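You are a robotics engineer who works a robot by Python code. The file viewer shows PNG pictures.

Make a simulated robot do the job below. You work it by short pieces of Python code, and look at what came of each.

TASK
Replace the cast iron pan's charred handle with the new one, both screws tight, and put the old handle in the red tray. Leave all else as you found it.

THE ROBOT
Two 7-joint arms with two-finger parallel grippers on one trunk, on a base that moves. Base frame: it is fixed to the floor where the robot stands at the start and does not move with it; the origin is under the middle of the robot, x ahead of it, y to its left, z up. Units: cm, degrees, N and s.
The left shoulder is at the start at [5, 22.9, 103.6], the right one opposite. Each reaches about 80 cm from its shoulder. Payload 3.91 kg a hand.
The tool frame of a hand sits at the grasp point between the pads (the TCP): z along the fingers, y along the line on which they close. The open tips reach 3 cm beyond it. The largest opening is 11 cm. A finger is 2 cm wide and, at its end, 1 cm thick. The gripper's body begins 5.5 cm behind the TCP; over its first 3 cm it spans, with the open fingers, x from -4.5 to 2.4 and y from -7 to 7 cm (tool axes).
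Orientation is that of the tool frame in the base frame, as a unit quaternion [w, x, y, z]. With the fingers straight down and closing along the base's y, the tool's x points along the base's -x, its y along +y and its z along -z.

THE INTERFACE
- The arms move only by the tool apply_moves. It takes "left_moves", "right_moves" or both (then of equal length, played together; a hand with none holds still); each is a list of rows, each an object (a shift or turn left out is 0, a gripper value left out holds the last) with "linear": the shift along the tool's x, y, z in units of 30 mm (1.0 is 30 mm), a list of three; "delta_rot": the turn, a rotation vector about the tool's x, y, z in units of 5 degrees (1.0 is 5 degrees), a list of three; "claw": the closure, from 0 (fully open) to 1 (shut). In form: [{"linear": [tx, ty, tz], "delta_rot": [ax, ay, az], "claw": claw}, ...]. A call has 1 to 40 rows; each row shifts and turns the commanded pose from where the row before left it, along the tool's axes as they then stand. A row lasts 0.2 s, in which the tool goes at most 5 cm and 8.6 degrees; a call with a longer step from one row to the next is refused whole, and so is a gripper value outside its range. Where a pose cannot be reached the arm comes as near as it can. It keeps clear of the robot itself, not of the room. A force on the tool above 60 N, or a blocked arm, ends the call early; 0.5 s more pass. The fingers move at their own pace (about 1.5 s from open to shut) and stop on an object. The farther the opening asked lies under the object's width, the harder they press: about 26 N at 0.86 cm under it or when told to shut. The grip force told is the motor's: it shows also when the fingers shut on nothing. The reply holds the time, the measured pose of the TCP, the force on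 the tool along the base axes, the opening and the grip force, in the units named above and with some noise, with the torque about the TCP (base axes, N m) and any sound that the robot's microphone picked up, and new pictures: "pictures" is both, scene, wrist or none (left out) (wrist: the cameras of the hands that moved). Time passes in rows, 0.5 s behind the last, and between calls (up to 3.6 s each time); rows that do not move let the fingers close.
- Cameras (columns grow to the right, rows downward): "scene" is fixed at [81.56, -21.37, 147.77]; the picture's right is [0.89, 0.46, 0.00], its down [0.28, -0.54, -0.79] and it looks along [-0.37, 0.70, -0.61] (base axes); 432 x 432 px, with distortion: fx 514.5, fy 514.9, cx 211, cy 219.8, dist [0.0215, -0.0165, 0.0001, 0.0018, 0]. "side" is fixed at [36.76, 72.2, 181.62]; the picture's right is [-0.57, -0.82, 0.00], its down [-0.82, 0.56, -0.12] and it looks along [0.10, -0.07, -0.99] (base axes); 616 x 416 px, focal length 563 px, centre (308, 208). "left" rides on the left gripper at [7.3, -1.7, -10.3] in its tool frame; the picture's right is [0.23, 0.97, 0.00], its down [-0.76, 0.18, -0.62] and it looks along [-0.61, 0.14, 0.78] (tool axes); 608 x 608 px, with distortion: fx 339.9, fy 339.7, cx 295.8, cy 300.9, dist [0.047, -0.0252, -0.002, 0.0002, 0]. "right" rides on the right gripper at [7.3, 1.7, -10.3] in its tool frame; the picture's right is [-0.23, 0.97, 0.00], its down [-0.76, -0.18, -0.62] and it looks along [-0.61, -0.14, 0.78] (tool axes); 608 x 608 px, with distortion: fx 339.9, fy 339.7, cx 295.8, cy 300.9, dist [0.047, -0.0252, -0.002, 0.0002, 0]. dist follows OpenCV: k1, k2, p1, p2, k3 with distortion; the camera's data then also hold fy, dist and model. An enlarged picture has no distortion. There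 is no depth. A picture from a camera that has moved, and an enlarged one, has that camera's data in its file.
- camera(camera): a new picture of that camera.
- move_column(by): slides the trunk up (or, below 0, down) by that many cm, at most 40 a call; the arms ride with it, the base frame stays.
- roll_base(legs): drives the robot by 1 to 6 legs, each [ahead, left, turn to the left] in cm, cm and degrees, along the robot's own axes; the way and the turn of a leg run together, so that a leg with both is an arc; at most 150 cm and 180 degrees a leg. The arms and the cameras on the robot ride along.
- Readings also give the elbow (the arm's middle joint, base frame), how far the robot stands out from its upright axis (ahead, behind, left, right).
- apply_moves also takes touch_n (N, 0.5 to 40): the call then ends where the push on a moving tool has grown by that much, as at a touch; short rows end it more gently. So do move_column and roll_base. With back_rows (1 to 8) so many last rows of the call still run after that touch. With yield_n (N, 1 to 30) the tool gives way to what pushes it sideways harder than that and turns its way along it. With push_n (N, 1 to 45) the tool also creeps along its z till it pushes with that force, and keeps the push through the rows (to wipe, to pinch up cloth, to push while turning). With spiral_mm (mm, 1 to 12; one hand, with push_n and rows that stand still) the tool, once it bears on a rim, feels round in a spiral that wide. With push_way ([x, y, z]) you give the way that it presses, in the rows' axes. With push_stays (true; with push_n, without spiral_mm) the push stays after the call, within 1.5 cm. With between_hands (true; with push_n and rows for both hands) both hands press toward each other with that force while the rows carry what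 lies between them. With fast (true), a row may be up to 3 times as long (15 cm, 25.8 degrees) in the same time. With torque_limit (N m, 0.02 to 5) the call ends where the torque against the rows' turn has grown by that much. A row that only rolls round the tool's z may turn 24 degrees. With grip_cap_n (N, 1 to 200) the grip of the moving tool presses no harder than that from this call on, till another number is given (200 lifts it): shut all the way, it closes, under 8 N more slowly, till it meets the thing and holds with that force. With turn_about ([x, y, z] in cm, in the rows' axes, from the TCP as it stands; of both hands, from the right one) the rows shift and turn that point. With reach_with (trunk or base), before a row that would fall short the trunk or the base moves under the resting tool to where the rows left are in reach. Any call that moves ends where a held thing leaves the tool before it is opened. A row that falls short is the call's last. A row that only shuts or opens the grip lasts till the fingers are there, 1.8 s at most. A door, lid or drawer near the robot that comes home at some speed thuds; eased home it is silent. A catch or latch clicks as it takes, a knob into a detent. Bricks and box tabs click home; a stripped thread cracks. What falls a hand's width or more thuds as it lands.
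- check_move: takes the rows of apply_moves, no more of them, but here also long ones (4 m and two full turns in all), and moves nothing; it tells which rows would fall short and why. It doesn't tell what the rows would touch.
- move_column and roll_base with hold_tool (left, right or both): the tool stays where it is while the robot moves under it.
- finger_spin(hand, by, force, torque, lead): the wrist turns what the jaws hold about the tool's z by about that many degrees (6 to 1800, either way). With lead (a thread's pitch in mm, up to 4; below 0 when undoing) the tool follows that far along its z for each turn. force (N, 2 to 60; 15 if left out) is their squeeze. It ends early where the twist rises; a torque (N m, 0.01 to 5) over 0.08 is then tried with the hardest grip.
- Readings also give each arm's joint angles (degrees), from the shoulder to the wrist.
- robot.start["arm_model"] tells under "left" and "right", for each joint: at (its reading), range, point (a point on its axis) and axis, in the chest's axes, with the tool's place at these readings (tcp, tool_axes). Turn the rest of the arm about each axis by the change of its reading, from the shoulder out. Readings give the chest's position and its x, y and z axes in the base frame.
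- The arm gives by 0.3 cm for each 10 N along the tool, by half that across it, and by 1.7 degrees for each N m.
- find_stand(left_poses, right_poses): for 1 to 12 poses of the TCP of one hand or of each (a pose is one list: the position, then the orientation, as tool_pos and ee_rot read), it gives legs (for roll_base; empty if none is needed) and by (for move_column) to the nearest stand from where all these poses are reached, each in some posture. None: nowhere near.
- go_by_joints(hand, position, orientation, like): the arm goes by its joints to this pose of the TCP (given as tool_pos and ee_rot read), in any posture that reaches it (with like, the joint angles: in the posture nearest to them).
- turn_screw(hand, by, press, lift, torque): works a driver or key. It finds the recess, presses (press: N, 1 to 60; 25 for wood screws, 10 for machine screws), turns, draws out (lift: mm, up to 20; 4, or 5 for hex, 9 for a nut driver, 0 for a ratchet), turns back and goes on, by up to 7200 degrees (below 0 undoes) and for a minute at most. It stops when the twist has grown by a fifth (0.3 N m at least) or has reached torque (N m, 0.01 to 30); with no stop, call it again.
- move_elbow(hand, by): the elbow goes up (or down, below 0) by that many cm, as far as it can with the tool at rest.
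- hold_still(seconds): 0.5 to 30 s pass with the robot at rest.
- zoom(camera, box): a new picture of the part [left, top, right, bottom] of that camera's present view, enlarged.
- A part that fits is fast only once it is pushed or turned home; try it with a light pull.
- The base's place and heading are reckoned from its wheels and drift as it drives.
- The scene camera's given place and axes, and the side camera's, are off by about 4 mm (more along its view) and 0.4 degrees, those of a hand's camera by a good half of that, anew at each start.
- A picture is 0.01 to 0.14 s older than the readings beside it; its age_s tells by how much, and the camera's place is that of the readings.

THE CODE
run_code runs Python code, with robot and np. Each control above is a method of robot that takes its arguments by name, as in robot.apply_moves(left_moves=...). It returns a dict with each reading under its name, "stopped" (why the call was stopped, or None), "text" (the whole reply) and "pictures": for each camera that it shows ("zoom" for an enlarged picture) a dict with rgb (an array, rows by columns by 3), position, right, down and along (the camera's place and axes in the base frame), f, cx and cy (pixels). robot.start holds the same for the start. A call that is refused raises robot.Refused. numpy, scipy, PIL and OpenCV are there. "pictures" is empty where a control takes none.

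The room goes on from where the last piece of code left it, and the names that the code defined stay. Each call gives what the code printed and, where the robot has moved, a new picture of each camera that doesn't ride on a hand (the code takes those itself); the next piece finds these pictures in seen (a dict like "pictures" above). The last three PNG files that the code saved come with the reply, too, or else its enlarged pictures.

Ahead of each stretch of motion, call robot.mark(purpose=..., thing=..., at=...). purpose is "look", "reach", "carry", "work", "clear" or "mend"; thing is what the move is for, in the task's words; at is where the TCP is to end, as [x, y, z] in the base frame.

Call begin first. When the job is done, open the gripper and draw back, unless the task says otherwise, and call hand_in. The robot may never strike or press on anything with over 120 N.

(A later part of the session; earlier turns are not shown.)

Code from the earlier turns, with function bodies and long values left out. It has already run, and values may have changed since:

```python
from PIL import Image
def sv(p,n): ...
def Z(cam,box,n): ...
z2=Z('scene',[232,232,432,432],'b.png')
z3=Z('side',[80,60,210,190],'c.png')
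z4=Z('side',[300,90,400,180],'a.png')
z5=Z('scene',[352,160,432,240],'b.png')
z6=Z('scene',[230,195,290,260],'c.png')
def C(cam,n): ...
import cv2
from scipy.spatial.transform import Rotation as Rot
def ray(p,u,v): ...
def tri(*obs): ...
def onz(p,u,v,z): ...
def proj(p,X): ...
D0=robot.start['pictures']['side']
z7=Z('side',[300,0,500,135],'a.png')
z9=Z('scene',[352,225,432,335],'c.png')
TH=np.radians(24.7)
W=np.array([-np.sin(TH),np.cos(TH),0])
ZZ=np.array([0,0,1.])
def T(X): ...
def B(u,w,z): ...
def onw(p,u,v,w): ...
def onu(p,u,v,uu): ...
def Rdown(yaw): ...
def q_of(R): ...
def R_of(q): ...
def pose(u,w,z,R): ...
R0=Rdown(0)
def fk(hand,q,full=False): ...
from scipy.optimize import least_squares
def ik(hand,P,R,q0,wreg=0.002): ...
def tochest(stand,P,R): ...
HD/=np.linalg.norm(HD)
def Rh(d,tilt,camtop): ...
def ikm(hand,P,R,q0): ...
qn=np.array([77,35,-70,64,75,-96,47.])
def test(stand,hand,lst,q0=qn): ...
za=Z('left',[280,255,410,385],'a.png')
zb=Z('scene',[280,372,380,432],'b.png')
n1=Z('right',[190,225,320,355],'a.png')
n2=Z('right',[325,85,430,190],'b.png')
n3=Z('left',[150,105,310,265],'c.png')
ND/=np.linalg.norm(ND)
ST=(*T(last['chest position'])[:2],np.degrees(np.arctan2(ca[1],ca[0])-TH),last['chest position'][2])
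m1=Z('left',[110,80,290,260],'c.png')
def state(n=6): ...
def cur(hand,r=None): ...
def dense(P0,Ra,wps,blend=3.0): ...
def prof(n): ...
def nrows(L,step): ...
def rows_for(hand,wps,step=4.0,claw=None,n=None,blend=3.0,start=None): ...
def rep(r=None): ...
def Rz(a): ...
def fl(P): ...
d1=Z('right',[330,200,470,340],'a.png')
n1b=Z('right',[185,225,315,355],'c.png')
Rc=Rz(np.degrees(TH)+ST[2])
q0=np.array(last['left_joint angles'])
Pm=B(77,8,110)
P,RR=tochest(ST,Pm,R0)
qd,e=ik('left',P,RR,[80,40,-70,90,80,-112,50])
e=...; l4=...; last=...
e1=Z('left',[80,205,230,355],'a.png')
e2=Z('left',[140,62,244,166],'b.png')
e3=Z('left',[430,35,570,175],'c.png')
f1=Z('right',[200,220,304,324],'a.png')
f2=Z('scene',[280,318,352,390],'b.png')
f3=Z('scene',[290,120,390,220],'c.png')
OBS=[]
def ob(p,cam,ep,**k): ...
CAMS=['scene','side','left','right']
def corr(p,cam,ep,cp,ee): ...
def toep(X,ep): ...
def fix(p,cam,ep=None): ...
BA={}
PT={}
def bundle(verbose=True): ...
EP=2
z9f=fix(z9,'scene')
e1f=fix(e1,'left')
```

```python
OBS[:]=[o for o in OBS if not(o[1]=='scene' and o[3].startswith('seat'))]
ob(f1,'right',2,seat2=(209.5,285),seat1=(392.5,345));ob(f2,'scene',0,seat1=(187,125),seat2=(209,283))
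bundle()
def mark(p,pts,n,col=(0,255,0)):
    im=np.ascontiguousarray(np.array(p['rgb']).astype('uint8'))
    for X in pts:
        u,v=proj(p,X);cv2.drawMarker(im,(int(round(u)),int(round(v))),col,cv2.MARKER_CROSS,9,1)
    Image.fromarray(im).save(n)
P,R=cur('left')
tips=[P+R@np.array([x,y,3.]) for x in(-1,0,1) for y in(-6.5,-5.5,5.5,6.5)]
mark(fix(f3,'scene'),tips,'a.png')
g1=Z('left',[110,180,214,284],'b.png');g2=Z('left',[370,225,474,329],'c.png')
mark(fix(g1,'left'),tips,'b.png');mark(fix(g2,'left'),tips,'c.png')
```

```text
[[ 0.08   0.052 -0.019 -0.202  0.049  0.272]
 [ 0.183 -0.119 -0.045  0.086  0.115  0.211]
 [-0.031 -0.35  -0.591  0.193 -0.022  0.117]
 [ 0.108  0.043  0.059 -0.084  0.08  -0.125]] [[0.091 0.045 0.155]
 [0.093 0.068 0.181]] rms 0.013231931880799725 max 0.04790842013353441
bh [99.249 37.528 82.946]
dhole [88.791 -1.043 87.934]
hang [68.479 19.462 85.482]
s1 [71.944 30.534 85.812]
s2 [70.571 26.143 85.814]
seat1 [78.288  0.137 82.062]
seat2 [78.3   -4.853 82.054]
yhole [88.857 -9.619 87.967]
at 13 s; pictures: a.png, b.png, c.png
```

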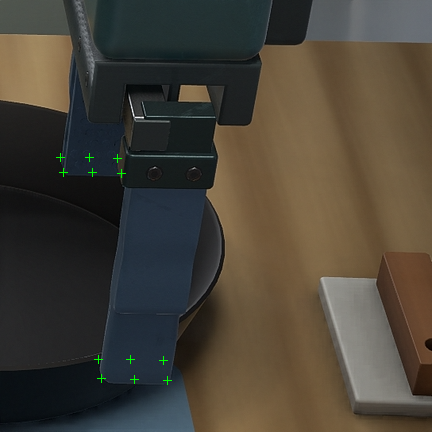

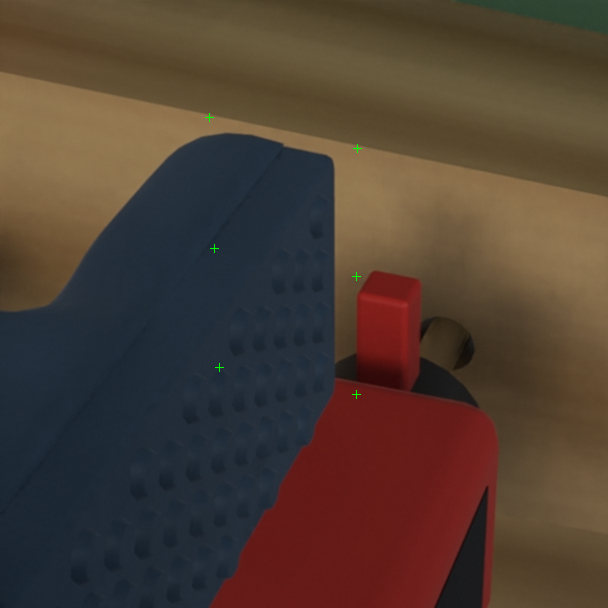

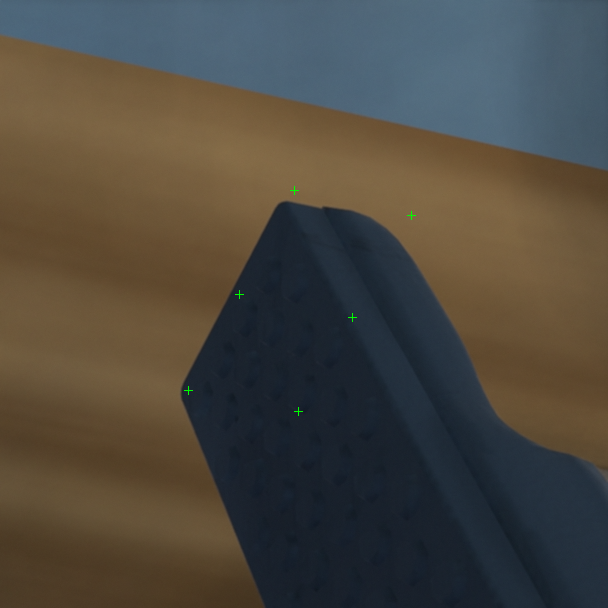

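```python
KN=[]  # (picture, camera, epoch, known point in that epoch's frame, pixel)
P,R=cur('left')
KN+=[(g1,'left',2,P+R@[0,-5.5,3],(334,280)),(g2,'left',2,P+R@[0,5.5,3],(230,298)),(f3,'scene',2,P+R@[0,-6.5,3],(137.5,382))]
P,R=cur('right');KN+=[(f1,'right',2,P+R@[0,-3.04,3],(136,222))]
def fromep(X,ep,ee):
    if ep==0:return X
    e=ee[ep-1];o=B(75,10,0);return Rz(e[2])@(X-o)+o+np.r_[e[:2],0]
def bundle(verbose=True):
    names=sorted({o[3] for o in OBS});X0=np.array([tri(*[(o[0],*o[4]) for o in OBS if o[3]==n])[0] for n in names])
    sg=np.array([[.3,.3,.5,.3,.3,.3]]*2+[[.2,.2,.35,.2,.2,.2]]*2)
    def un(x): return x[:24].reshape(4,6),x[24:24+3*EP].reshape(EP,3),x[24+3*EP:].reshape(-1,3)
    def f(x):
        cp,ee,X=un(x);r=[]
        for p,cam,ep,n,v in OBS+KN:
            q=corr(p,cam,ep,cp,ee);Xn=X[names.index(n)] if isinstance(n,str) else fromep(n,ep,ee);dep=(Xn-q['position'])@q['along']
            r+=list((proj(q,Xn)-v)*dep/q['f']/(0.04 if isinstance(n,str) else 0.06))
        de=np.diff(np.vstack([[0,0,0],ee]),axis=0)/np.array([[.7,.7,.5],[.15,.15,.15]]+[[.7,.7,.5]]*8)[:EP]
        return np.r_[r,(cp/sg).ravel(),de.ravel()]
    s=least_squares(f,np.r_[np.zeros(24+3*EP),X0.ravel()]);cp,ee,X=un(s.x);BA.update(cp=cp,ee=ee)
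    for n,x in zip(names,X): PT[n]=toep(x,EP)
    if verbose:
        print(cp,ee,'rms',np.sqrt(np.mean(s.fun[:2*len(OBS)]**2))*.04,'max',np.abs(s.fun[:2*len(OBS)]).max()*.04,'known',s.fun[2*len(OBS):2*len(OBS+KN)]*.06)
        for n in names: print(n,T(PT[n]))
bundle()
z9f=fix(z9,'scene');dh=T(PT['dhole']);print('top',onw(z9f,345,70,dh[1]))
tgt=B(dh[0],dh[1],108.2)
rw=rows_for('left',[(tgt,R0)],claw=0.38,step=3.5);print(robot.check_move(left_moves=rw)['text'])
robot.mark(purpose='reach',thing='electric screwdriver',at=fl(B(dh[0],dh[1],99)))
last=robot.apply_moves(left_moves=rw);rep()
l5=C('left','a.png');h1=Z('scene',[332,160,432,290],'b.png')
```

```text
[[ 0.025 -0.071 -0.006 -0.269  0.092  0.209]
 [ 0.201 -0.116 -0.081  0.049  0.065  0.198]
 [ 0.088 -0.384 -0.563  0.176 -0.064  0.136]
 [ 0.192  0.06   0.061 -0.003  0.088 -0.22 ]] [[0.136 0.056 0.221]
 [0.151 0.078 0.262]] rms 0.013206611398152558 max 0.03780891327108771 known [ 0.044 -0.004 -0.024 -0.009 -0.018 -0.029  0.012  0.022]
bh [99.281 37.606 82.922]
dhole [88.767 -0.952 87.905]
hang [68.466 19.563 85.442]
s1 [71.942 30.633 85.772]
s2 [70.564 26.243 85.774]
seat1 [78.261  0.23  82.012]
seat2 [78.273 -4.763 82.009]
yhole [88.835 -9.528 87.942]
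top [ 88.553  -0.952 103.56 ]
every row is in reach
left T [ 88.757  -1.11  108.22 ] z [ 0.     0.002 -1.   ] x [-1.     0.002 -0.   ] F [0.265 0.098 0.6  ] M [0.01, 0.03, 0.0] open 6.86 0.0 [100.9, 8.9, -84.4, 37.8, 90.9, -103.1, 42.5]
right T [ 57.758 -18.993  96.05 ] z [ 0.261  0.427 -0.866] x [-0.46  -0.733 -0.501] F [ 0.363 -0.167  0.2  ] M [-0.01, 0.0, -0.01] open 6.09 0.0 [67.9, 58.2, -70.1, 133.6, 81.6, -68.4, 1.8]
chest [ 25.771   0.343 114.4  ] stopped: None
t: 15.0
left joints allow a turn about the tool's z of: [210.0, -130.0]
robot x, y, heading: [23.42, 10.61, 11.5]
stops so far: 1
at 15 s; pictures: scene, side, a.png, b.png
```

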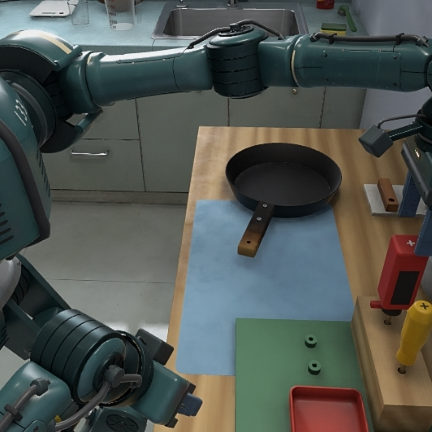

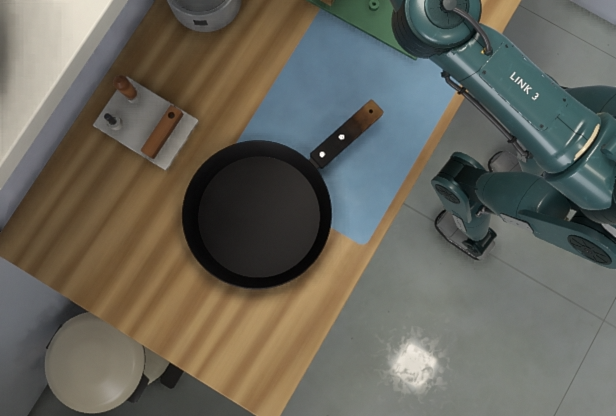

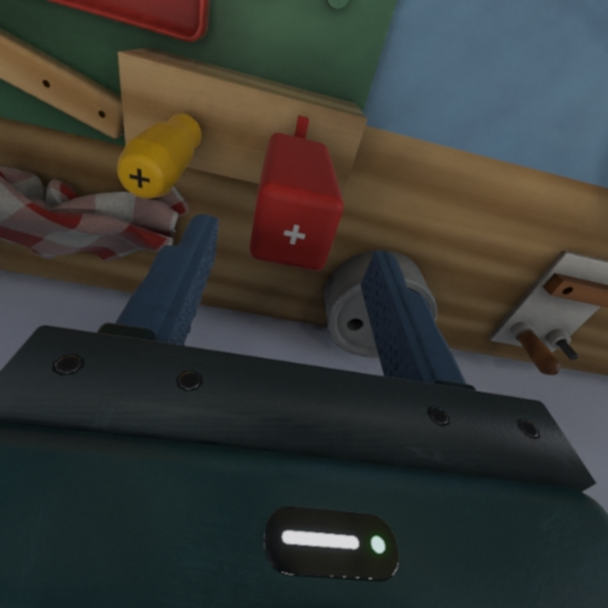

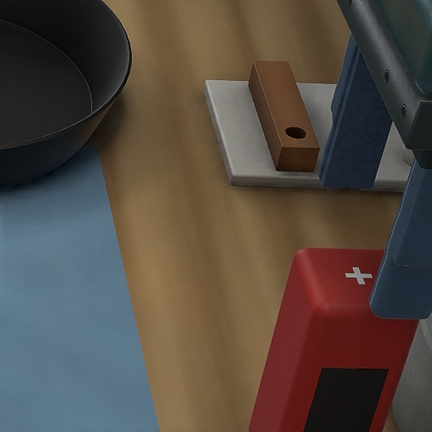

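```python
h2=Z('left',[205,100,385,280],'a.png');h3=Z('left',[0,20,150,170],'b.png')
X=tri((fix(l5,'left'),294.3,235),(z9f,345,70));print(T(X[0]),X[1])
```

```text
[ 88.566  -0.997 103.614] [0.038, 0.038]
at 15 s; pictures: a.png, b.png
```

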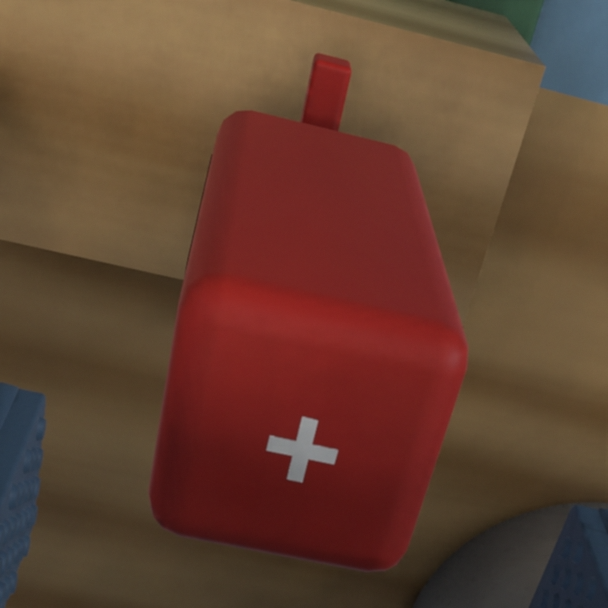

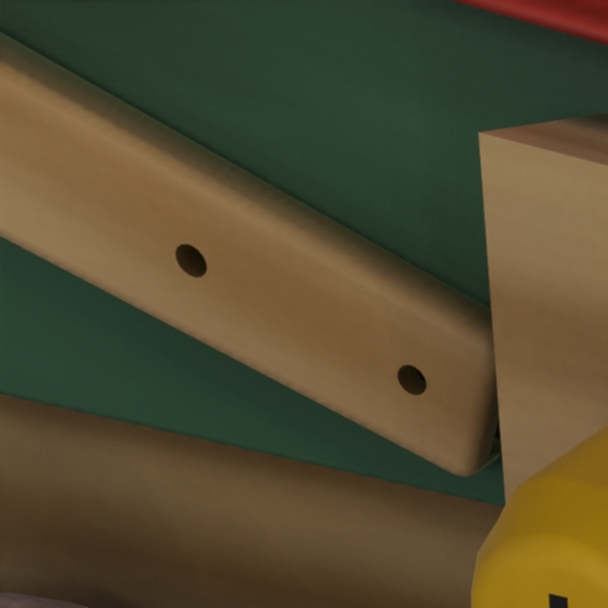

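```python
ob(h2,'left',2,dtop=(302,449.5));ob(z9,'scene',0,dtop=(345,70.5));ob(h1,'scene',0,dtop=(358.5,276))
ob(h3,'left',2,nh1=(412,380),nh2=(191.5,260.5));ob(n1b,'right',2,nh1=(493.5,279.5),nh2=(343.5,298));ob(n1,'right',1,nh1=(490,283),nh2=(340,301.5))
ob(l5,'left',2,ytop=(139.5,178.5));ob(z9,'scene',0,ytop=(398,318))
bundle()
l5f=fix(l5,'left');P,R=cur('left')
for px in ((40,325),(540,395),(595,482)):
    print(R.T@(onz(l5f,*px,P[2]+5.5)-P))
h2f=fix(h2,'left');print([T(onz(h2f,*px,103.6)) for px in ((267,442),(337,457),(310,418),(295,482))])
```

```text
[[ 0.03  -0.093 -0.044 -0.276  0.091  0.232]
 [ 0.221 -0.141 -0.066  0.042  0.049  0.209]
 [ 0.094 -0.406 -0.563  0.132 -0.074  0.13 ]
 [ 0.202  0.068  0.002  0.004  0.069 -0.232]] [[0.16  0.051 0.261]
 [0.142 0.081 0.244]] rms 0.01370443743844524 max 0.0356756449166359 known [ 0.04   0.006 -0.026  0.001 -0.041 -0.024  0.021  0.022]
bh [99.292 37.595 82.925]
dhole [88.788 -0.954 87.895]
dtop [ 88.58   -0.991 103.57 ]
hang [68.478 19.554 85.454]
nh1 [ 91.046 -18.451  83.302]
nh2 [ 89.671 -22.821  83.304]
s1 [71.951 30.621 85.782]
s2 [70.574 26.232 85.785]
seat1 [78.276  0.227 82.007]
seat2 [78.291 -4.768 82.   ]
yhole [88.853 -9.531 87.926]
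ytop [ 88.785  -9.267 100.57 ]
[ 2.25  -5.439 -5.512]
[ 2.451  5.569 -5.49 ]
[-1.128 10.215 -5.48 ]
[array([ 88.568,  -1.513, 103.6  ]), array([ 88.578,  -0.469, 103.6  ]), array([ 88.064,  -0.991, 103.6  ]), array([ 89.114,  -0.977, 103.6  ])]
at 15 s; pictures: none, as the robot has not moved
```

```python
def still(n=1,claw=None):
    return [dict(linear=[0,0,0],delta_rot=[0,0,0],**({} if claw is None else {'claw':claw})) for _ in range(n)]
Rg=Rot.from_rotvec(-W*np.radians(0.55)).as_matrix()@R0;print(T(Rg[:,2]))
Pg=B(88.63,-0.98,98.5)
robot.mark(purpose='reach',thing='electric screwdriver',at=fl(Pg))
last=robot.apply_moves(left_moves=rows_for('left',[(Pg,Rg)],step=2.2)+still(1,1.0));rep()
GRIP=cur('left');l6=C('left','a.png');h4=Z('scene',[342,240,432,330],'b.png')
```

```text
[ 0.01  0.   -1.  ]
left T [88.742 -0.949 98.35 ] z [ 0.006 -0.001 -1.   ] x [-1.     0.002 -0.006] F [-0.683 -1.007  0.1  ] M [-0.01, -0.02, -0.05] open 4.21 25.9 [91.5, 13.5, -86.5, 47.4, 88.3, -93.5, 46.9]
right T [ 57.767 -18.997  96.05 ] z [ 0.261  0.427 -0.866] x [-0.46  -0.733 -0.501] F [0.425 0.685 0.1  ] M [-0.03, 0.02, 0.01] open 6.09 0.1 [67.8, 58.2, -70.2, 133.6, 81.5, -68.3, 1.8]
chest [ 25.797   0.231 114.43 ] stopped: None
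t: 17.9
left joints allow a turn about the tool's z of: [210.0, -120.0]
robot x, y, heading: [23.42, 10.61, 11.5]
stops so far: 1
at 18 s; pictures: scene, side, a.png, b.png
```

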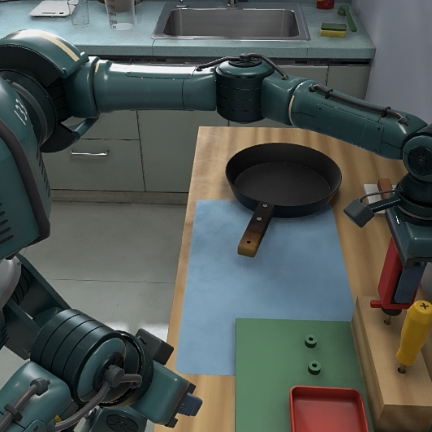

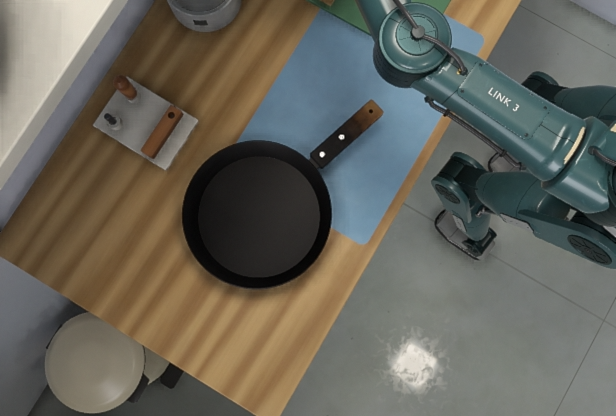

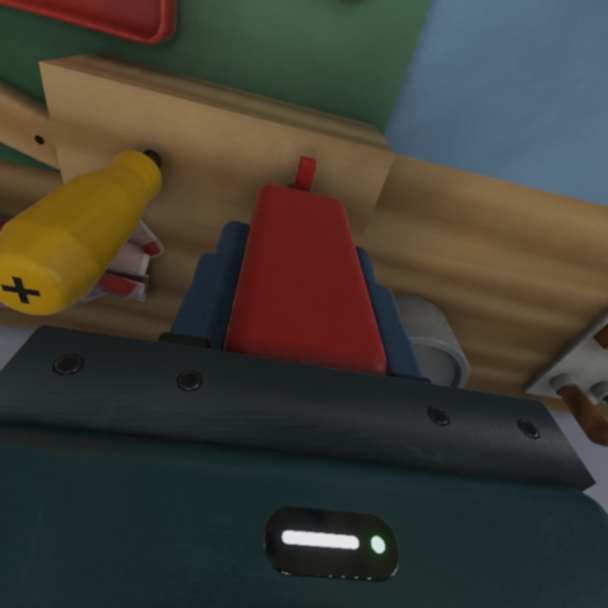

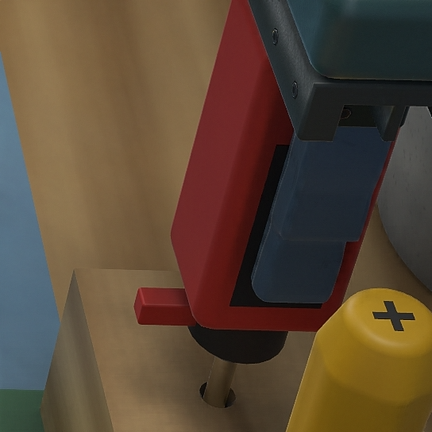

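```python
P,R=cur('left');t=P+ZZ*7.8
robot.mark(purpose='carry',thing='electric screwdriver',at=fl(t))
last=robot.apply_moves(left_moves=rows_for('left',[(t,R)],step=2.2));rep()
l7=C('left','a.png');h5=Z('scene',[352,255,424,327],'b.png');h6=Z('left',[245,110,349,214],'c.png');LIFT=cur('left')
```

```text
left T [ 88.722  -0.874 106.21 ] z [ 0.006 -0.001 -1.   ] x [-1.     0.002 -0.006] F [-0.113  0.712 -3.   ] M [0.04, 0.02, -0.04] open 4.21 26.1 [98.3, 11.2, -83.1, 42.5, 89.1, -101.4, 44.7]
right T [ 57.789 -18.996  96.05 ] z [ 0.262  0.427 -0.866] x [-0.462 -0.732 -0.501] F [ 0.28  -0.349 -1.1  ] M [0.01, 0.01, -0.02] open 6.09 0.0 [67.8, 58.2, -70.2, 133.6, 81.5, -68.3, 1.8]
chest [ 25.833   0.237 114.43 ] stopped: None
t: 19.5
left joints allow a turn about the tool's z of: [210.0, -120.0]
robot x, y, heading: [23.42, 10.61, 11.5]
stops so far: 1
at 20 s; pictures: scene, side, a.png, b.png, c.png
```

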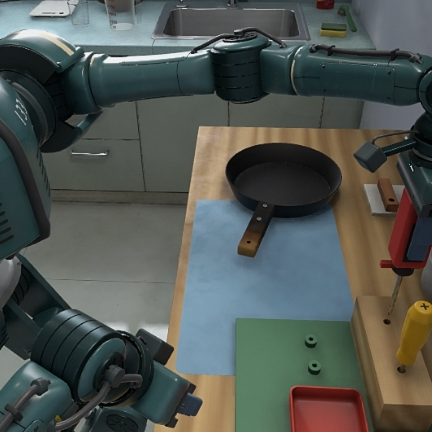

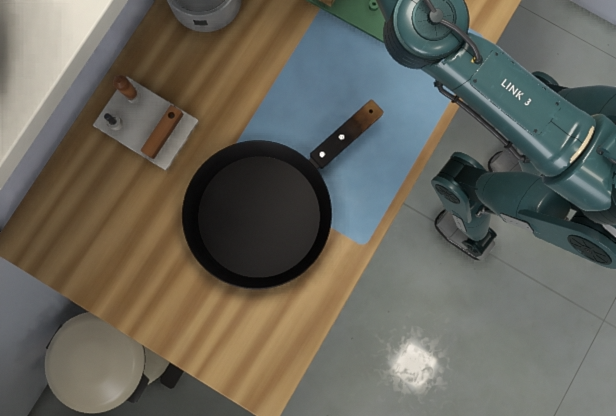

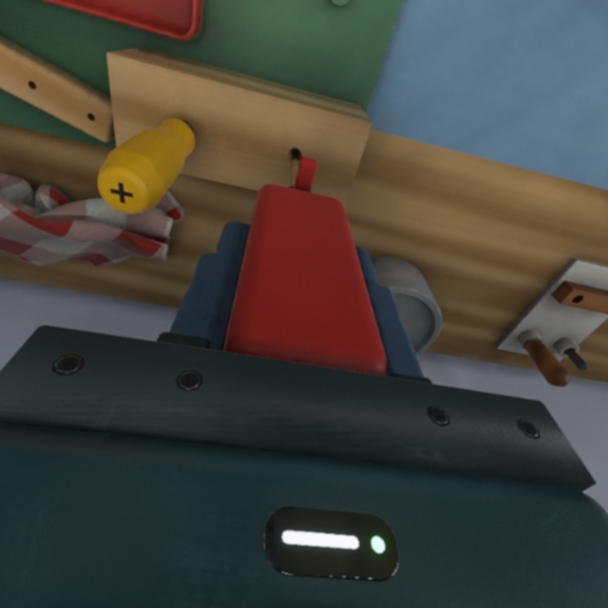

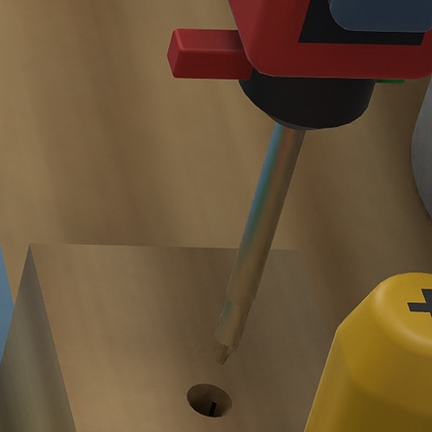

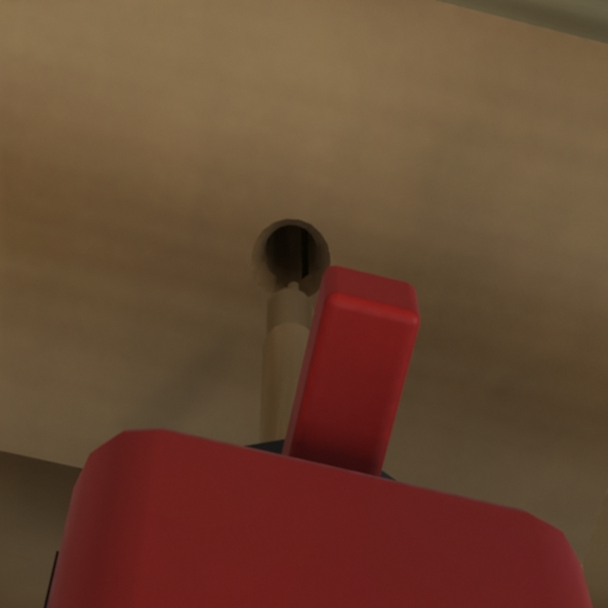

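```python
ob(h6,'left',2,dhole=(290.5,257.5));ob(h5,'scene',0,dhole=(209.5,400.5));bundle(False)
P,R=cur('left');X,e=tri((fix(h6,'left'),293.5,282),(fix(h5,'scene'),221,364));print(T(X),e,R.T@(X-P),T(PT['dhole']))
TIP=R.T@(X-P)
print('shaft top',R.T@(B(*onw(fix(h5,'scene'),291,124,T(P)[1]))-P))
for st in [(25.5,.3,0,114.4),(25.5,.3,4,114.4),(25.5,.3,8,114.4)]:
    print(st);Rl=Rdown(st[2]+13.1)
    test(st,'left',[(72,30.6,102.5,Rl),(72,30.6,107,Rl),(78.3,0.2,99,Rl),(78.3,0.2,104,Rl)])
    test(st,'right',[(68.8,20.5,85.5,Rh(HD,t,False)) for t in (10,30)]+[(88,-28,83.5,Rh(ND,t,False)) for t in (10,30)])
```

```text
[88.64  -1.027 89.401] [0.044, 0.044] [ 0.181 -0.132 16.808] [88.733 -0.991 87.955]
shaft top [0.131 0.011 8.715]
(25.5, 0.3, 0, 114.4)
   left (72, 30.6, 102.5) 0.0 [107, 58, -99, 99, 99, -94, 53]
   left (72, 30.6, 107) 0.0 [114, 56, -102, 96, 104, -97, 52]
   left (78.3, 0.2, 99) 0.0 [98, 7, -96, 67, 100, -88, 72]
   left (78.3, 0.2, 104) 0.0 [104, 6, -97, 64, 105, -91, 71]
   right (68.8, 20.5, 85.5) 0.0 [75, -18, -90, 57, 75, -76, 2]
   right (68.8, 20.5, 85.5) 0.0 [67, -5, -85, 75, 63, -61, 7]
   right (88, -28, 83.5) 0.0 [73, 28, -75, 42, 84, -78, -61]
   right (88, -28, 83.5) 0.0 [65, 33, -61, 42, 94, -74, -73]
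(25.5, 0.3, 4, 114.4)
   left (72, 30.6, 102.5) 0.0 [106, 51, -100, 95, 100, -92, 56]
   left (72, 30.6, 107) 0.0 [113, 50, -102, 92, 105, -96, 55]
   left (78.3, 0.2, 99) 0.0 [97, 0, -95, 60, 99, -89, 73]
   left (78.3, 0.2, 104) 0.0 [103, 0, -95, 58, 104, -92, 71]
   right (68.8, 20.5, 85.5) 0.0 [75, -12, -90, 62, 75, -76, 6]
   right (68.8, 20.5, 85.5) 0.0 [67, 0, -85, 80, 61, -61, 11]
   right (88, -28, 83.5) 0.0 [71, 37, -76, 50, 85, -77, -58]
   right (88, -28, 83.5) 0.0 [61, 41, -59, 50, 95, -73, -70]
(25.5, 0.3, 8, 114.4)
   left (72, 30.6, 102.5) 0.0 [106, 45, -100, 90, 101, -91, 58]
   left (72, 30.6, 107) 0.0 [112, 43, -102, 88, 106, -94, 57]
   left (78.3, 0.2, 99) 0.0 [96, -6, -94, 53, 98, -90, 73]
   left (78.3, 0.2, 104) 0.0 [102, -7, -94, 51, 103, -93, 71]
   right (68.8, 20.5, 85.5) 0.0 [76, -7, -91, 68, 75, -76, 10]
   right (68.8, 20.5, 85.5) 0.0 [66, 5, -84, 84, 59, -62, 14]
   right (88, -28, 83.5) 0.0 [70, 45, -75, 57, 86, -76, -55]
   right (88, -28, 83.5) 0.0 [58, 49, -58, 56, 97, -71, -67]
at 20 s; pictures: none, as the robot has not moved
```

```python
pe=[T(onz(D0,241,2,80)),T(onz(D0,225,26,80)),T(onz(fix(l4,'left'),295,298,80)),T(onz(fix(l4,'left'),295,328,88))];print(pe)
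if min(p[0] for p in pe)>93:
    robot.mark(purpose='carry',thing='electric screwdriver',at=fl(B(86.7,15.4,106.2)))
    last=robot.roll_base(legs=[[-0.2,0,15]]);rep()
    l8=C('left','a.png');r5=C('right','b.png')
```

```text
[array([101.022,  12.332,  80.   ]), array([101.109,  17.955,  80.   ]), array([99.981, 13.327, 80.   ]), array([98.701, 13.045, 88.   ])]
left T [ 86.645  15.359 106.24 ] z [ 0.006  0.001 -1.   ] x [-0.966 -0.258 -0.006] F [ 0.035  0.314 -4.1  ] M [-0.02, 0.01, 0.0] open 4.21 25.8 [98.3, 11.1, -83.2, 42.5, 89.1, -101.4, 44.7]
right T [61.391 -9.921 96.03 ] z [ 0.141  0.48  -0.866] x [-0.256 -0.827 -0.5  ] F [-0.189  0.307  0.5  ] M [0.01, 0.01, -0.01] open 6.09 0.1 [67.8, 58.2, -70.2, 133.6, 81.5, -68.4, 1.8]
chest [ 25.566   0.184 114.39 ] stopped: None
t: 20.9
robot x, y, heading: [23.27, 11.4, 26.6]
stops so far: 1
at 21 s; pictures: scene, side, a.png, b.png
```

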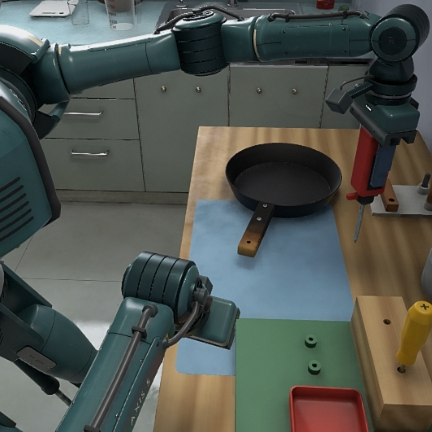

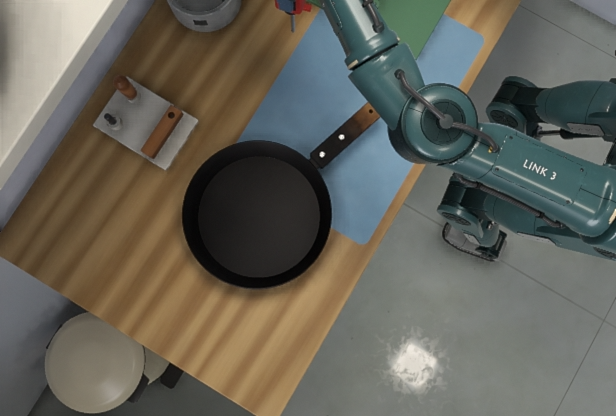

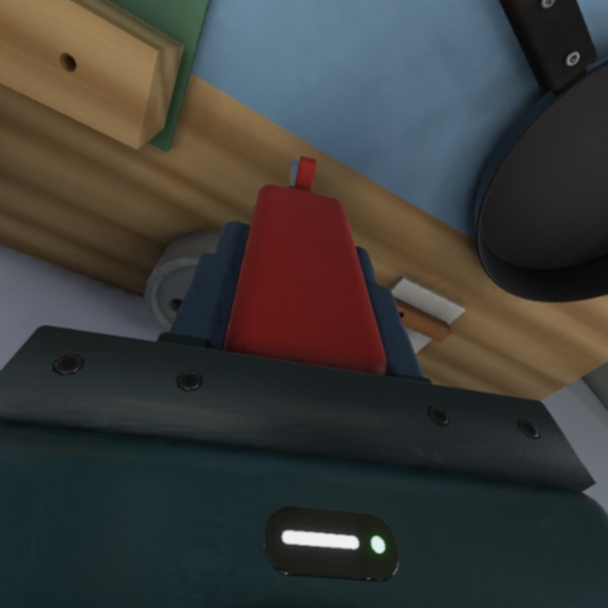

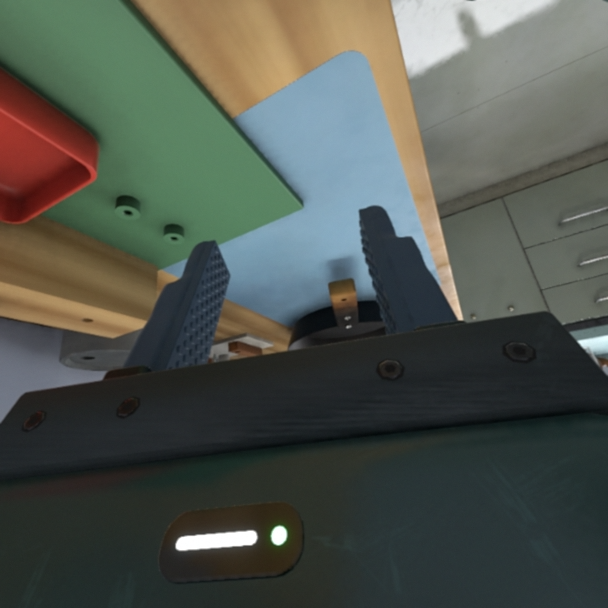

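```python
def ZA(cam,X,half,n=None):
    "zoom on a 3D point"
    p=robot.camera(camera=cam)['pictures'][cam];u,v=proj(fix(p,cam),X);H,Wd=p['rgb'].shape[:2];hx=half*Wd/H
    u=np.clip(u,hx,Wd-hx);v=np.clip(v,half,H-half)
    q=robot.zoom(camera=cam,box=[int(u-hx),int(v-half),int(u+hx),int(v+half)])['pictures']['zoom']
    if n: sv(q,n)
    return q
def side_by(ps,n):
    H=max(p['rgb'].shape[0] for p in ps);Image.fromarray(np.hstack([np.pad(np.asarray(p['rgb']).astype('uint8'),((0,H-p['rgb'].shape[0]),(0,0),(0,0))) for p in ps])).save(n)
EP=3;BA['ee']=np.vstack([BA['ee'],BA['ee'][-1]])
ca=last['chest axes'][0];ST=(*T(last['chest position'])[:2],np.degrees(np.arctan2(ca[1],ca[0])-TH),last['chest position'][2])
P,R=cur('left');PL8=(P,R)
i1=Z('left',[20,10,124,114],'a.png');i2=Z('left',[504,0,608,104],'b.png');i3=Z('right',[98,170,202,274],'c.png')
```

```text
at 21 s; pictures: a.png, b.png, c.png
```

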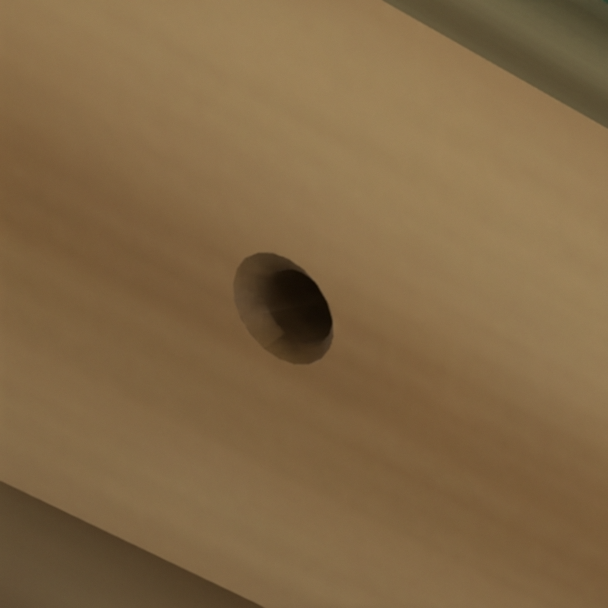

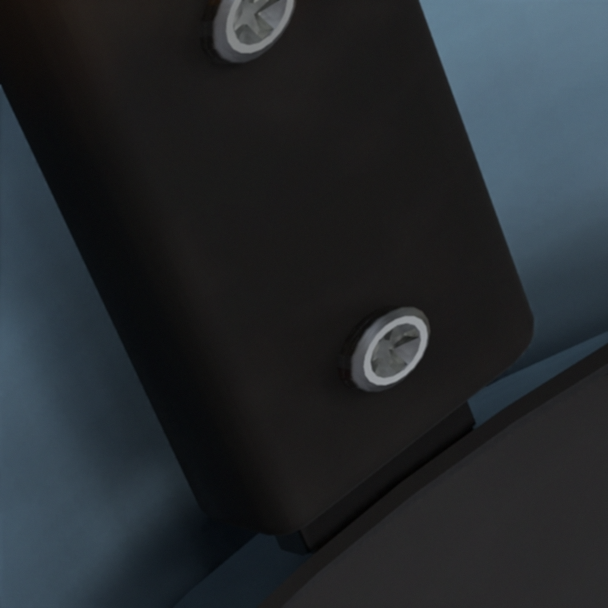

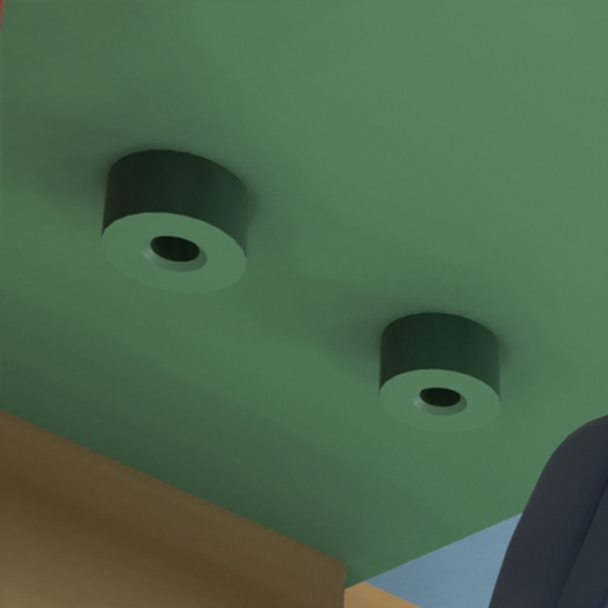

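```python
i4=ZA('scene',P+R@TIP,36,'a.png');i5=ZA('side',P+R@TIP,35,'b.png');i6=Z('right',[292,252,396,356],'c.png')
```

```text
at 21 s; pictures: a.png, b.png, c.png
```

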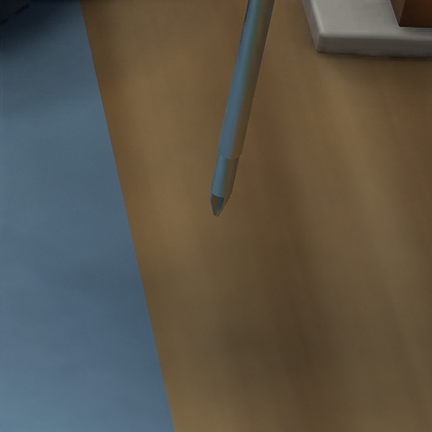

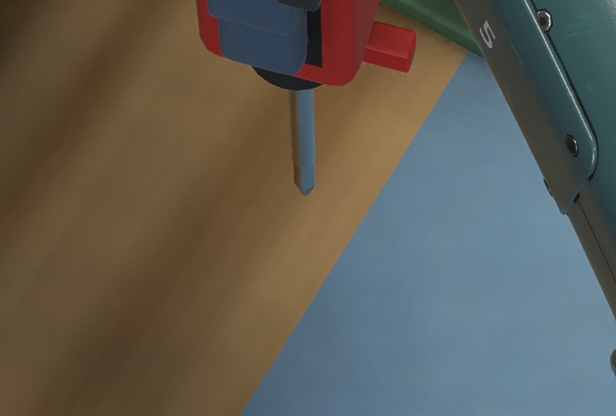

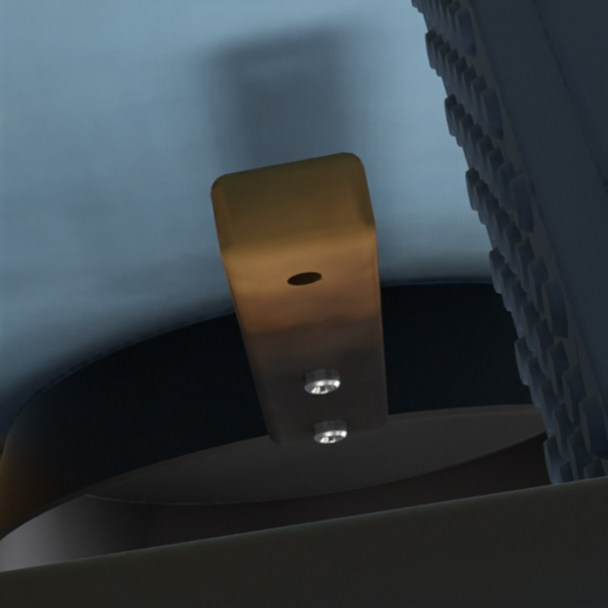

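```python
ob(i1,'left',3,dhole=(283,308));ob(i2,'left',3,s1=(396,350.5));ob(i3,'right',3,seat2=(174.5,252.5),seat1=(440,400.5));ob(i6,'right',3,hang=(304.5,278.5),s2=(323,387),s1=(331,437.5))
ob(i4,'scene',0,tip8=(216.5,216));ob(i5,'side',0,tip8=(305,195));i7=Z('left',[245,110,349,214],'c.png');ob(i7,'left',3,tip8=(293.5,282))
bundle();P,R=PL8;TIP=R.T@(PT['tip8']-P);print('TIP',TIP)
RL=Rdown(15)
def tipto(X,R=None): R=RL if R is None else R;return (np.array(X)-R@TIP,R)
wp=[tipto(PT['s2']+ZZ*3.5),tipto(PT['s2']+ZZ*0.7)]
robot.mark(purpose='carry',thing='electric screwdriver to the outer screw',at=fl(wp[-1][0]))
last=robot.apply_moves(left_moves=rows_for('left',wp,step=3.0,blend=2.0));rep()
def lookat(X):
    a=Z('left',[245,110,349,214],'a.png');b=ZA('scene',X,36,'b.png');c=ZA('right',X,52,'c.png');return a,b,c
j1,j2,j3=lookat(PT['s2']);P,R=cur('left');print('tip-s2',T(P+R@TIP-PT['s2']))
```

```text
[[ 0.041 -0.243 -0.032 -0.422  0.079  0.242]
 [ 0.194 -0.043 -0.012  0.126  0.096  0.213]
 [ 0.142 -0.388 -0.562  0.199 -0.232  0.027]
 [ 0.213  0.061  0.032 -0.057 -0.065 -0.195]] [[0.138 0.057 0.257]
 [0.131 0.084 0.251]
 [0.086 0.12  0.431]] rms 0.02024139296768937 max 0.06196762509732501 known [ 0.045 -0.001 -0.023  0.01  -0.042 -0.054  0.039  0.013]
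bh [99.407 37.372 82.819]
dhole [88.737 -1.13  87.932]
dtop [ 88.585  -1.085 103.53 ]
hang [68.526 19.431 85.395]
nh1 [ 90.991 -18.667  83.284]
nh2 [ 89.593 -23.036  83.297]
s1 [72.051 30.508 85.679]
s2 [70.645 26.113 85.705]
seat1 [78.269  0.069 82.032]
seat2 [78.265 -4.923 82.039]
tip8 [86.671 15.291 89.275]
yhole [88.809 -9.711 87.958]
ytop [ 88.755  -9.388 100.567]
TIP [ 0.1   -0.069 16.965]
left T [ 70.654  26.347 103.4  ] z [-0.002  0.    -1.   ] x [-0.966 -0.258  0.002] F [ 0.447  0.015 -3.   ] M [-0.01, 0.02, 0.03] open 4.21 26.3 [93.1, 51.4, -79.4, 101.1, 94.5, -102.4, 63.4]
right T [61.367 -9.877 96.04 ] z [ 0.138  0.479 -0.867] x [-0.254 -0.829 -0.499] F [-0.015  0.447 -0.3  ] M [-0.01, 0.04, 0.0] open 6.09 0.1 [68.1, 58.2, -70.0, 133.6, 81.9, -68.6, 1.8]
chest [ 25.693   0.412 114.24 ] stopped: None
t: 23.4
left joints allow a turn about the tool's z of: [230.0, -110.0]
robot x, y, heading: [23.26, 11.41, 26.6]
stops so far: 1
tip-s2 [-0.104  0.143  0.73 ]
at 23 s; pictures: scene, side, a.png, b.png, c.png
```

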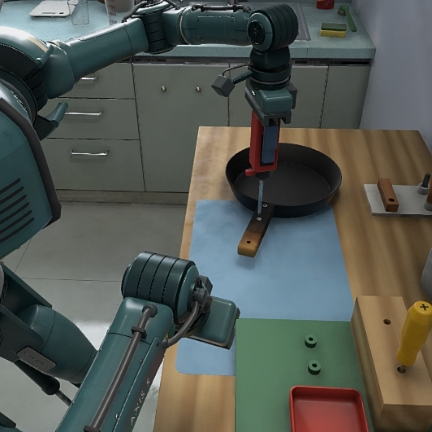

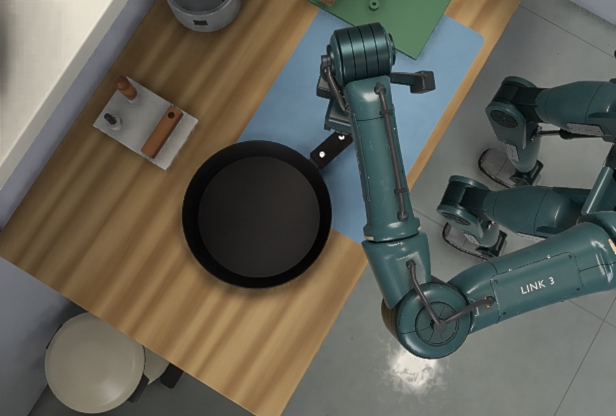

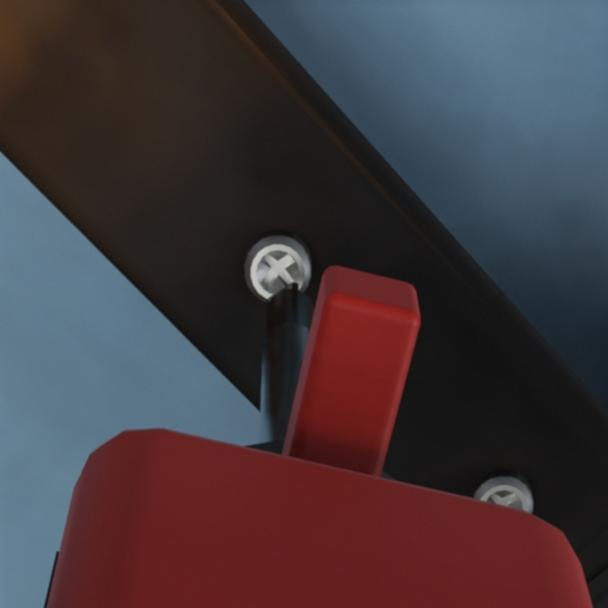

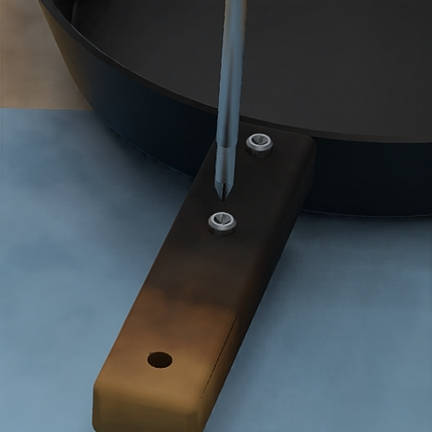

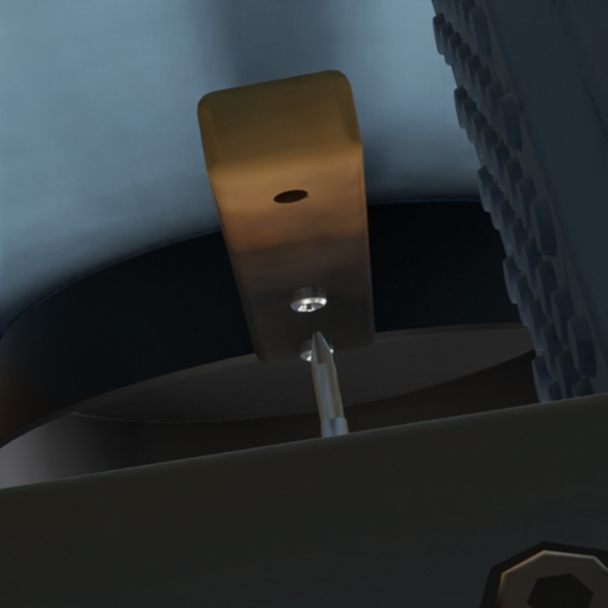

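```python
def rel(*o):
    "(picture,cam,pixel a,pixel b): a-b"
    a=tri(*[(fix(p,c),*x) for p,c,x,y in o]);b=tri(*[(fix(p,c),*y) for p,c,x,y in o]);print('a',T(a[0]),a[1],'b',T(b[0]),b[1],'a-b',T(a[0]-b[0]));return a[0]-b[0]
d=rel((j1,'left',(293.5,282),(278.5,270)),(j2,'scene',(223,201),(222,219.5)),(j3,'right',(319,332),(309,306)))
ob(j1,'left',3,s2=(278.5,270))
def nudge(hand,d,n=1,**k):
    global last
    P,R=cur(hand);last=robot.apply_moves(**{hand+'_moves':[{'linear':[float(x) for x in R.T@np.array(d)/3/n]} for _ in range(n)]},**k);return last
assert np.linalg.norm(d[:2])<0.35
P,R=cur('left');robot.mark(purpose='work',thing='outer screw of the charred handle',at=fl(P-d))
nudge('left',[-d[0],-d[1],0]);AIM2=cur('left');print(T(AIM2[0]+AIM2[1]@TIP))
last=robot.turn_screw(hand='left',by=-7200,press=10);rep()
j1,j2,j3=lookat(PT['s2']);P,R=cur('left');print('tip-s2',T(P+R@TIP-PT['s2']))
```

```text
a [70.579 26.232 86.391] [0.046, 0.074, 0.037] b [70.644 26.062 85.739] [0.011, 0.01, 0.018] a-b [-0.065  0.169  0.652]
[70.768 26.242 86.535]
Traceback (most recent call last):
  File "code34", line 13, in <module>
    last=robot.turn_screw(hand='left',by=-7200,press=10);rep()
Refused: null is not a number from 0 to 20
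at 24 s; pictures: scene, side
```

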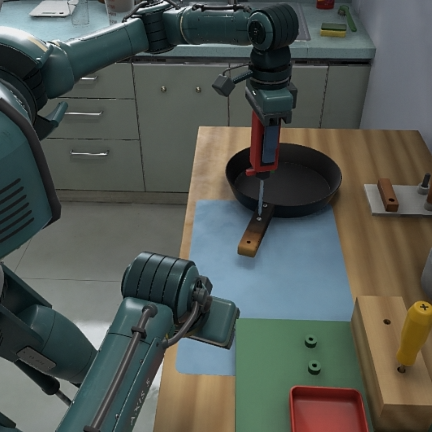

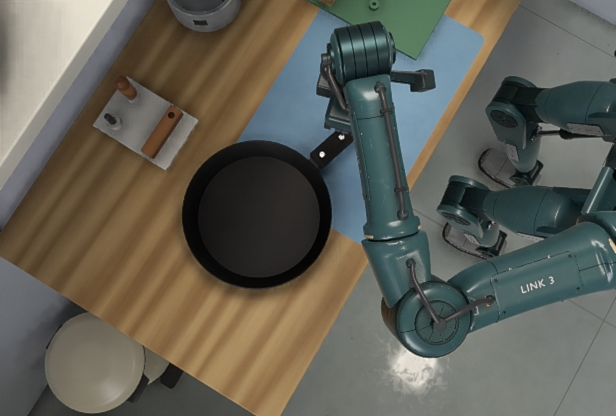

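```python
rep();j1,j2,j3=lookat(PT['s2'])
```

```text
left T [ 70.846  26.335 103.5  ] z [ 0.  0. -1.] x [-0.966 -0.258 -0.   ] F [-0.16  -0.587 -2.8  ] M [0.02, 0.01, -0.02] open 4.21 25.7 [93.1, 51.1, -79.3, 101.0, 94.5, -102.5, 63.5]
right T [61.367 -9.877 96.04 ] z [ 0.142  0.478 -0.867] x [-0.256 -0.828 -0.499] F [ 0.091 -0.042  0.   ] M [-0.01, 0.0, 0.01] open 6.09 0.1 [68.1, 58.2, -70.0, 133.6, 81.9, -68.6, 1.8]
chest [ 25.693   0.412 114.24 ] stopped: None
t: 24.0
left joints allow a turn about the tool's z of: [230.0, -110.0]
robot x, y, heading: [23.26, 11.41, 26.6]
stops so far: 1
at 24 s; pictures: a.png, b.png, c.png
```

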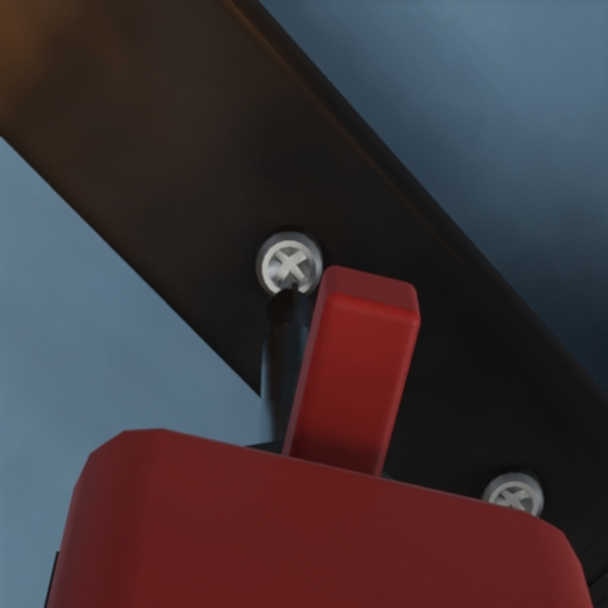

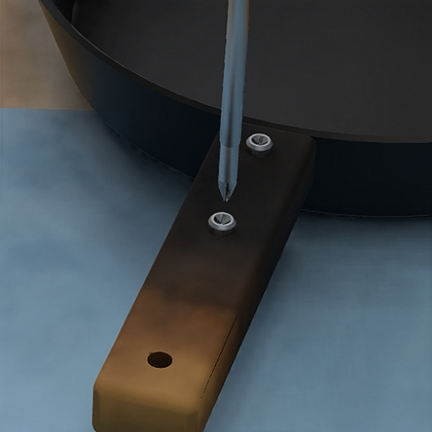

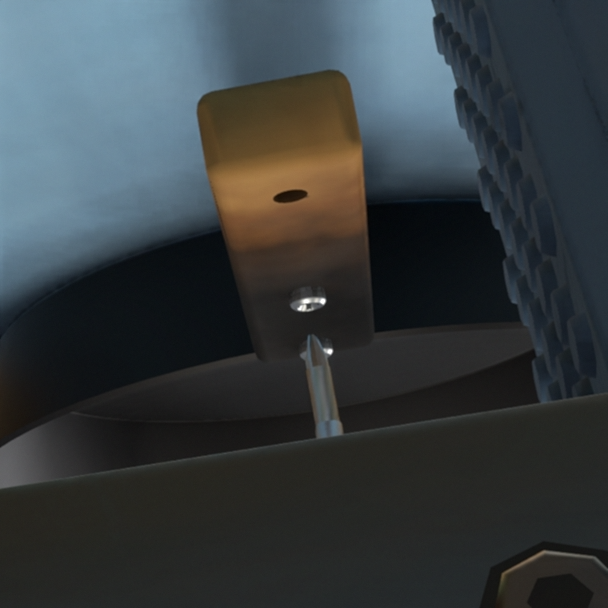

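```python
d=rel((j1,'left',(293.5,282),(289,265)),(j2,'scene',(227,202),(222,219.5)),(j3,'right',(311.5,334),(309,305.5)))
try: last=robot.turn_screw(hand='left',by=-7200,press=10,lift=4)
except robot.Refused as e:
    print(e);last=robot.turn_screw(hand='left',by=-7200,press=10,lift=4,torque=3)
rep()
j1,j2,j3=lookat(PT['s2']);P,R=cur('left');print('tip-s2',T(P+R@TIP-PT['s2']))
```

```text
a [70.707 26.133 86.425] [0.078, 0.07, 0.021] b [70.638 26.074 85.726] [0.008, 0.018, 0.016] a-b [0.069 0.059 0.699]
left T [ 70.865  26.327 102.39 ] z [-0.008 -0.001 -1.   ] x [-0.955 -0.296  0.008] F [ 1.23  -0.676 -5.8  ] M [0.02, -0.11, 0.09] open 4.21 25.9 [91.6, 51.0, -79.1, 100.9, 93.7, -102.0, 65.8]
right T [61.381 -9.872 96.05 ] z [ 0.141  0.48  -0.866] x [-0.256 -0.827 -0.5  ] F [-0.391 -0.371  1.   ] M [-0.02, 0.01, 0.0] open 6.09 0.0 [68.1, 58.2, -69.9, 133.6, 81.9, -68.6, 1.8]
chest [ 25.706   0.416 114.23 ] stopped: the twist has grown
t: 43.7
robot x, y, heading: [23.26, 11.41, 26.6]
heard: click, click
stops so far: 1
turned: 0.0
stopped: the twist has grown
tip-s2 [ 0.007  0.092 -0.279]
at 44 s; pictures: scene, side, a.png, b.png, c.png
```

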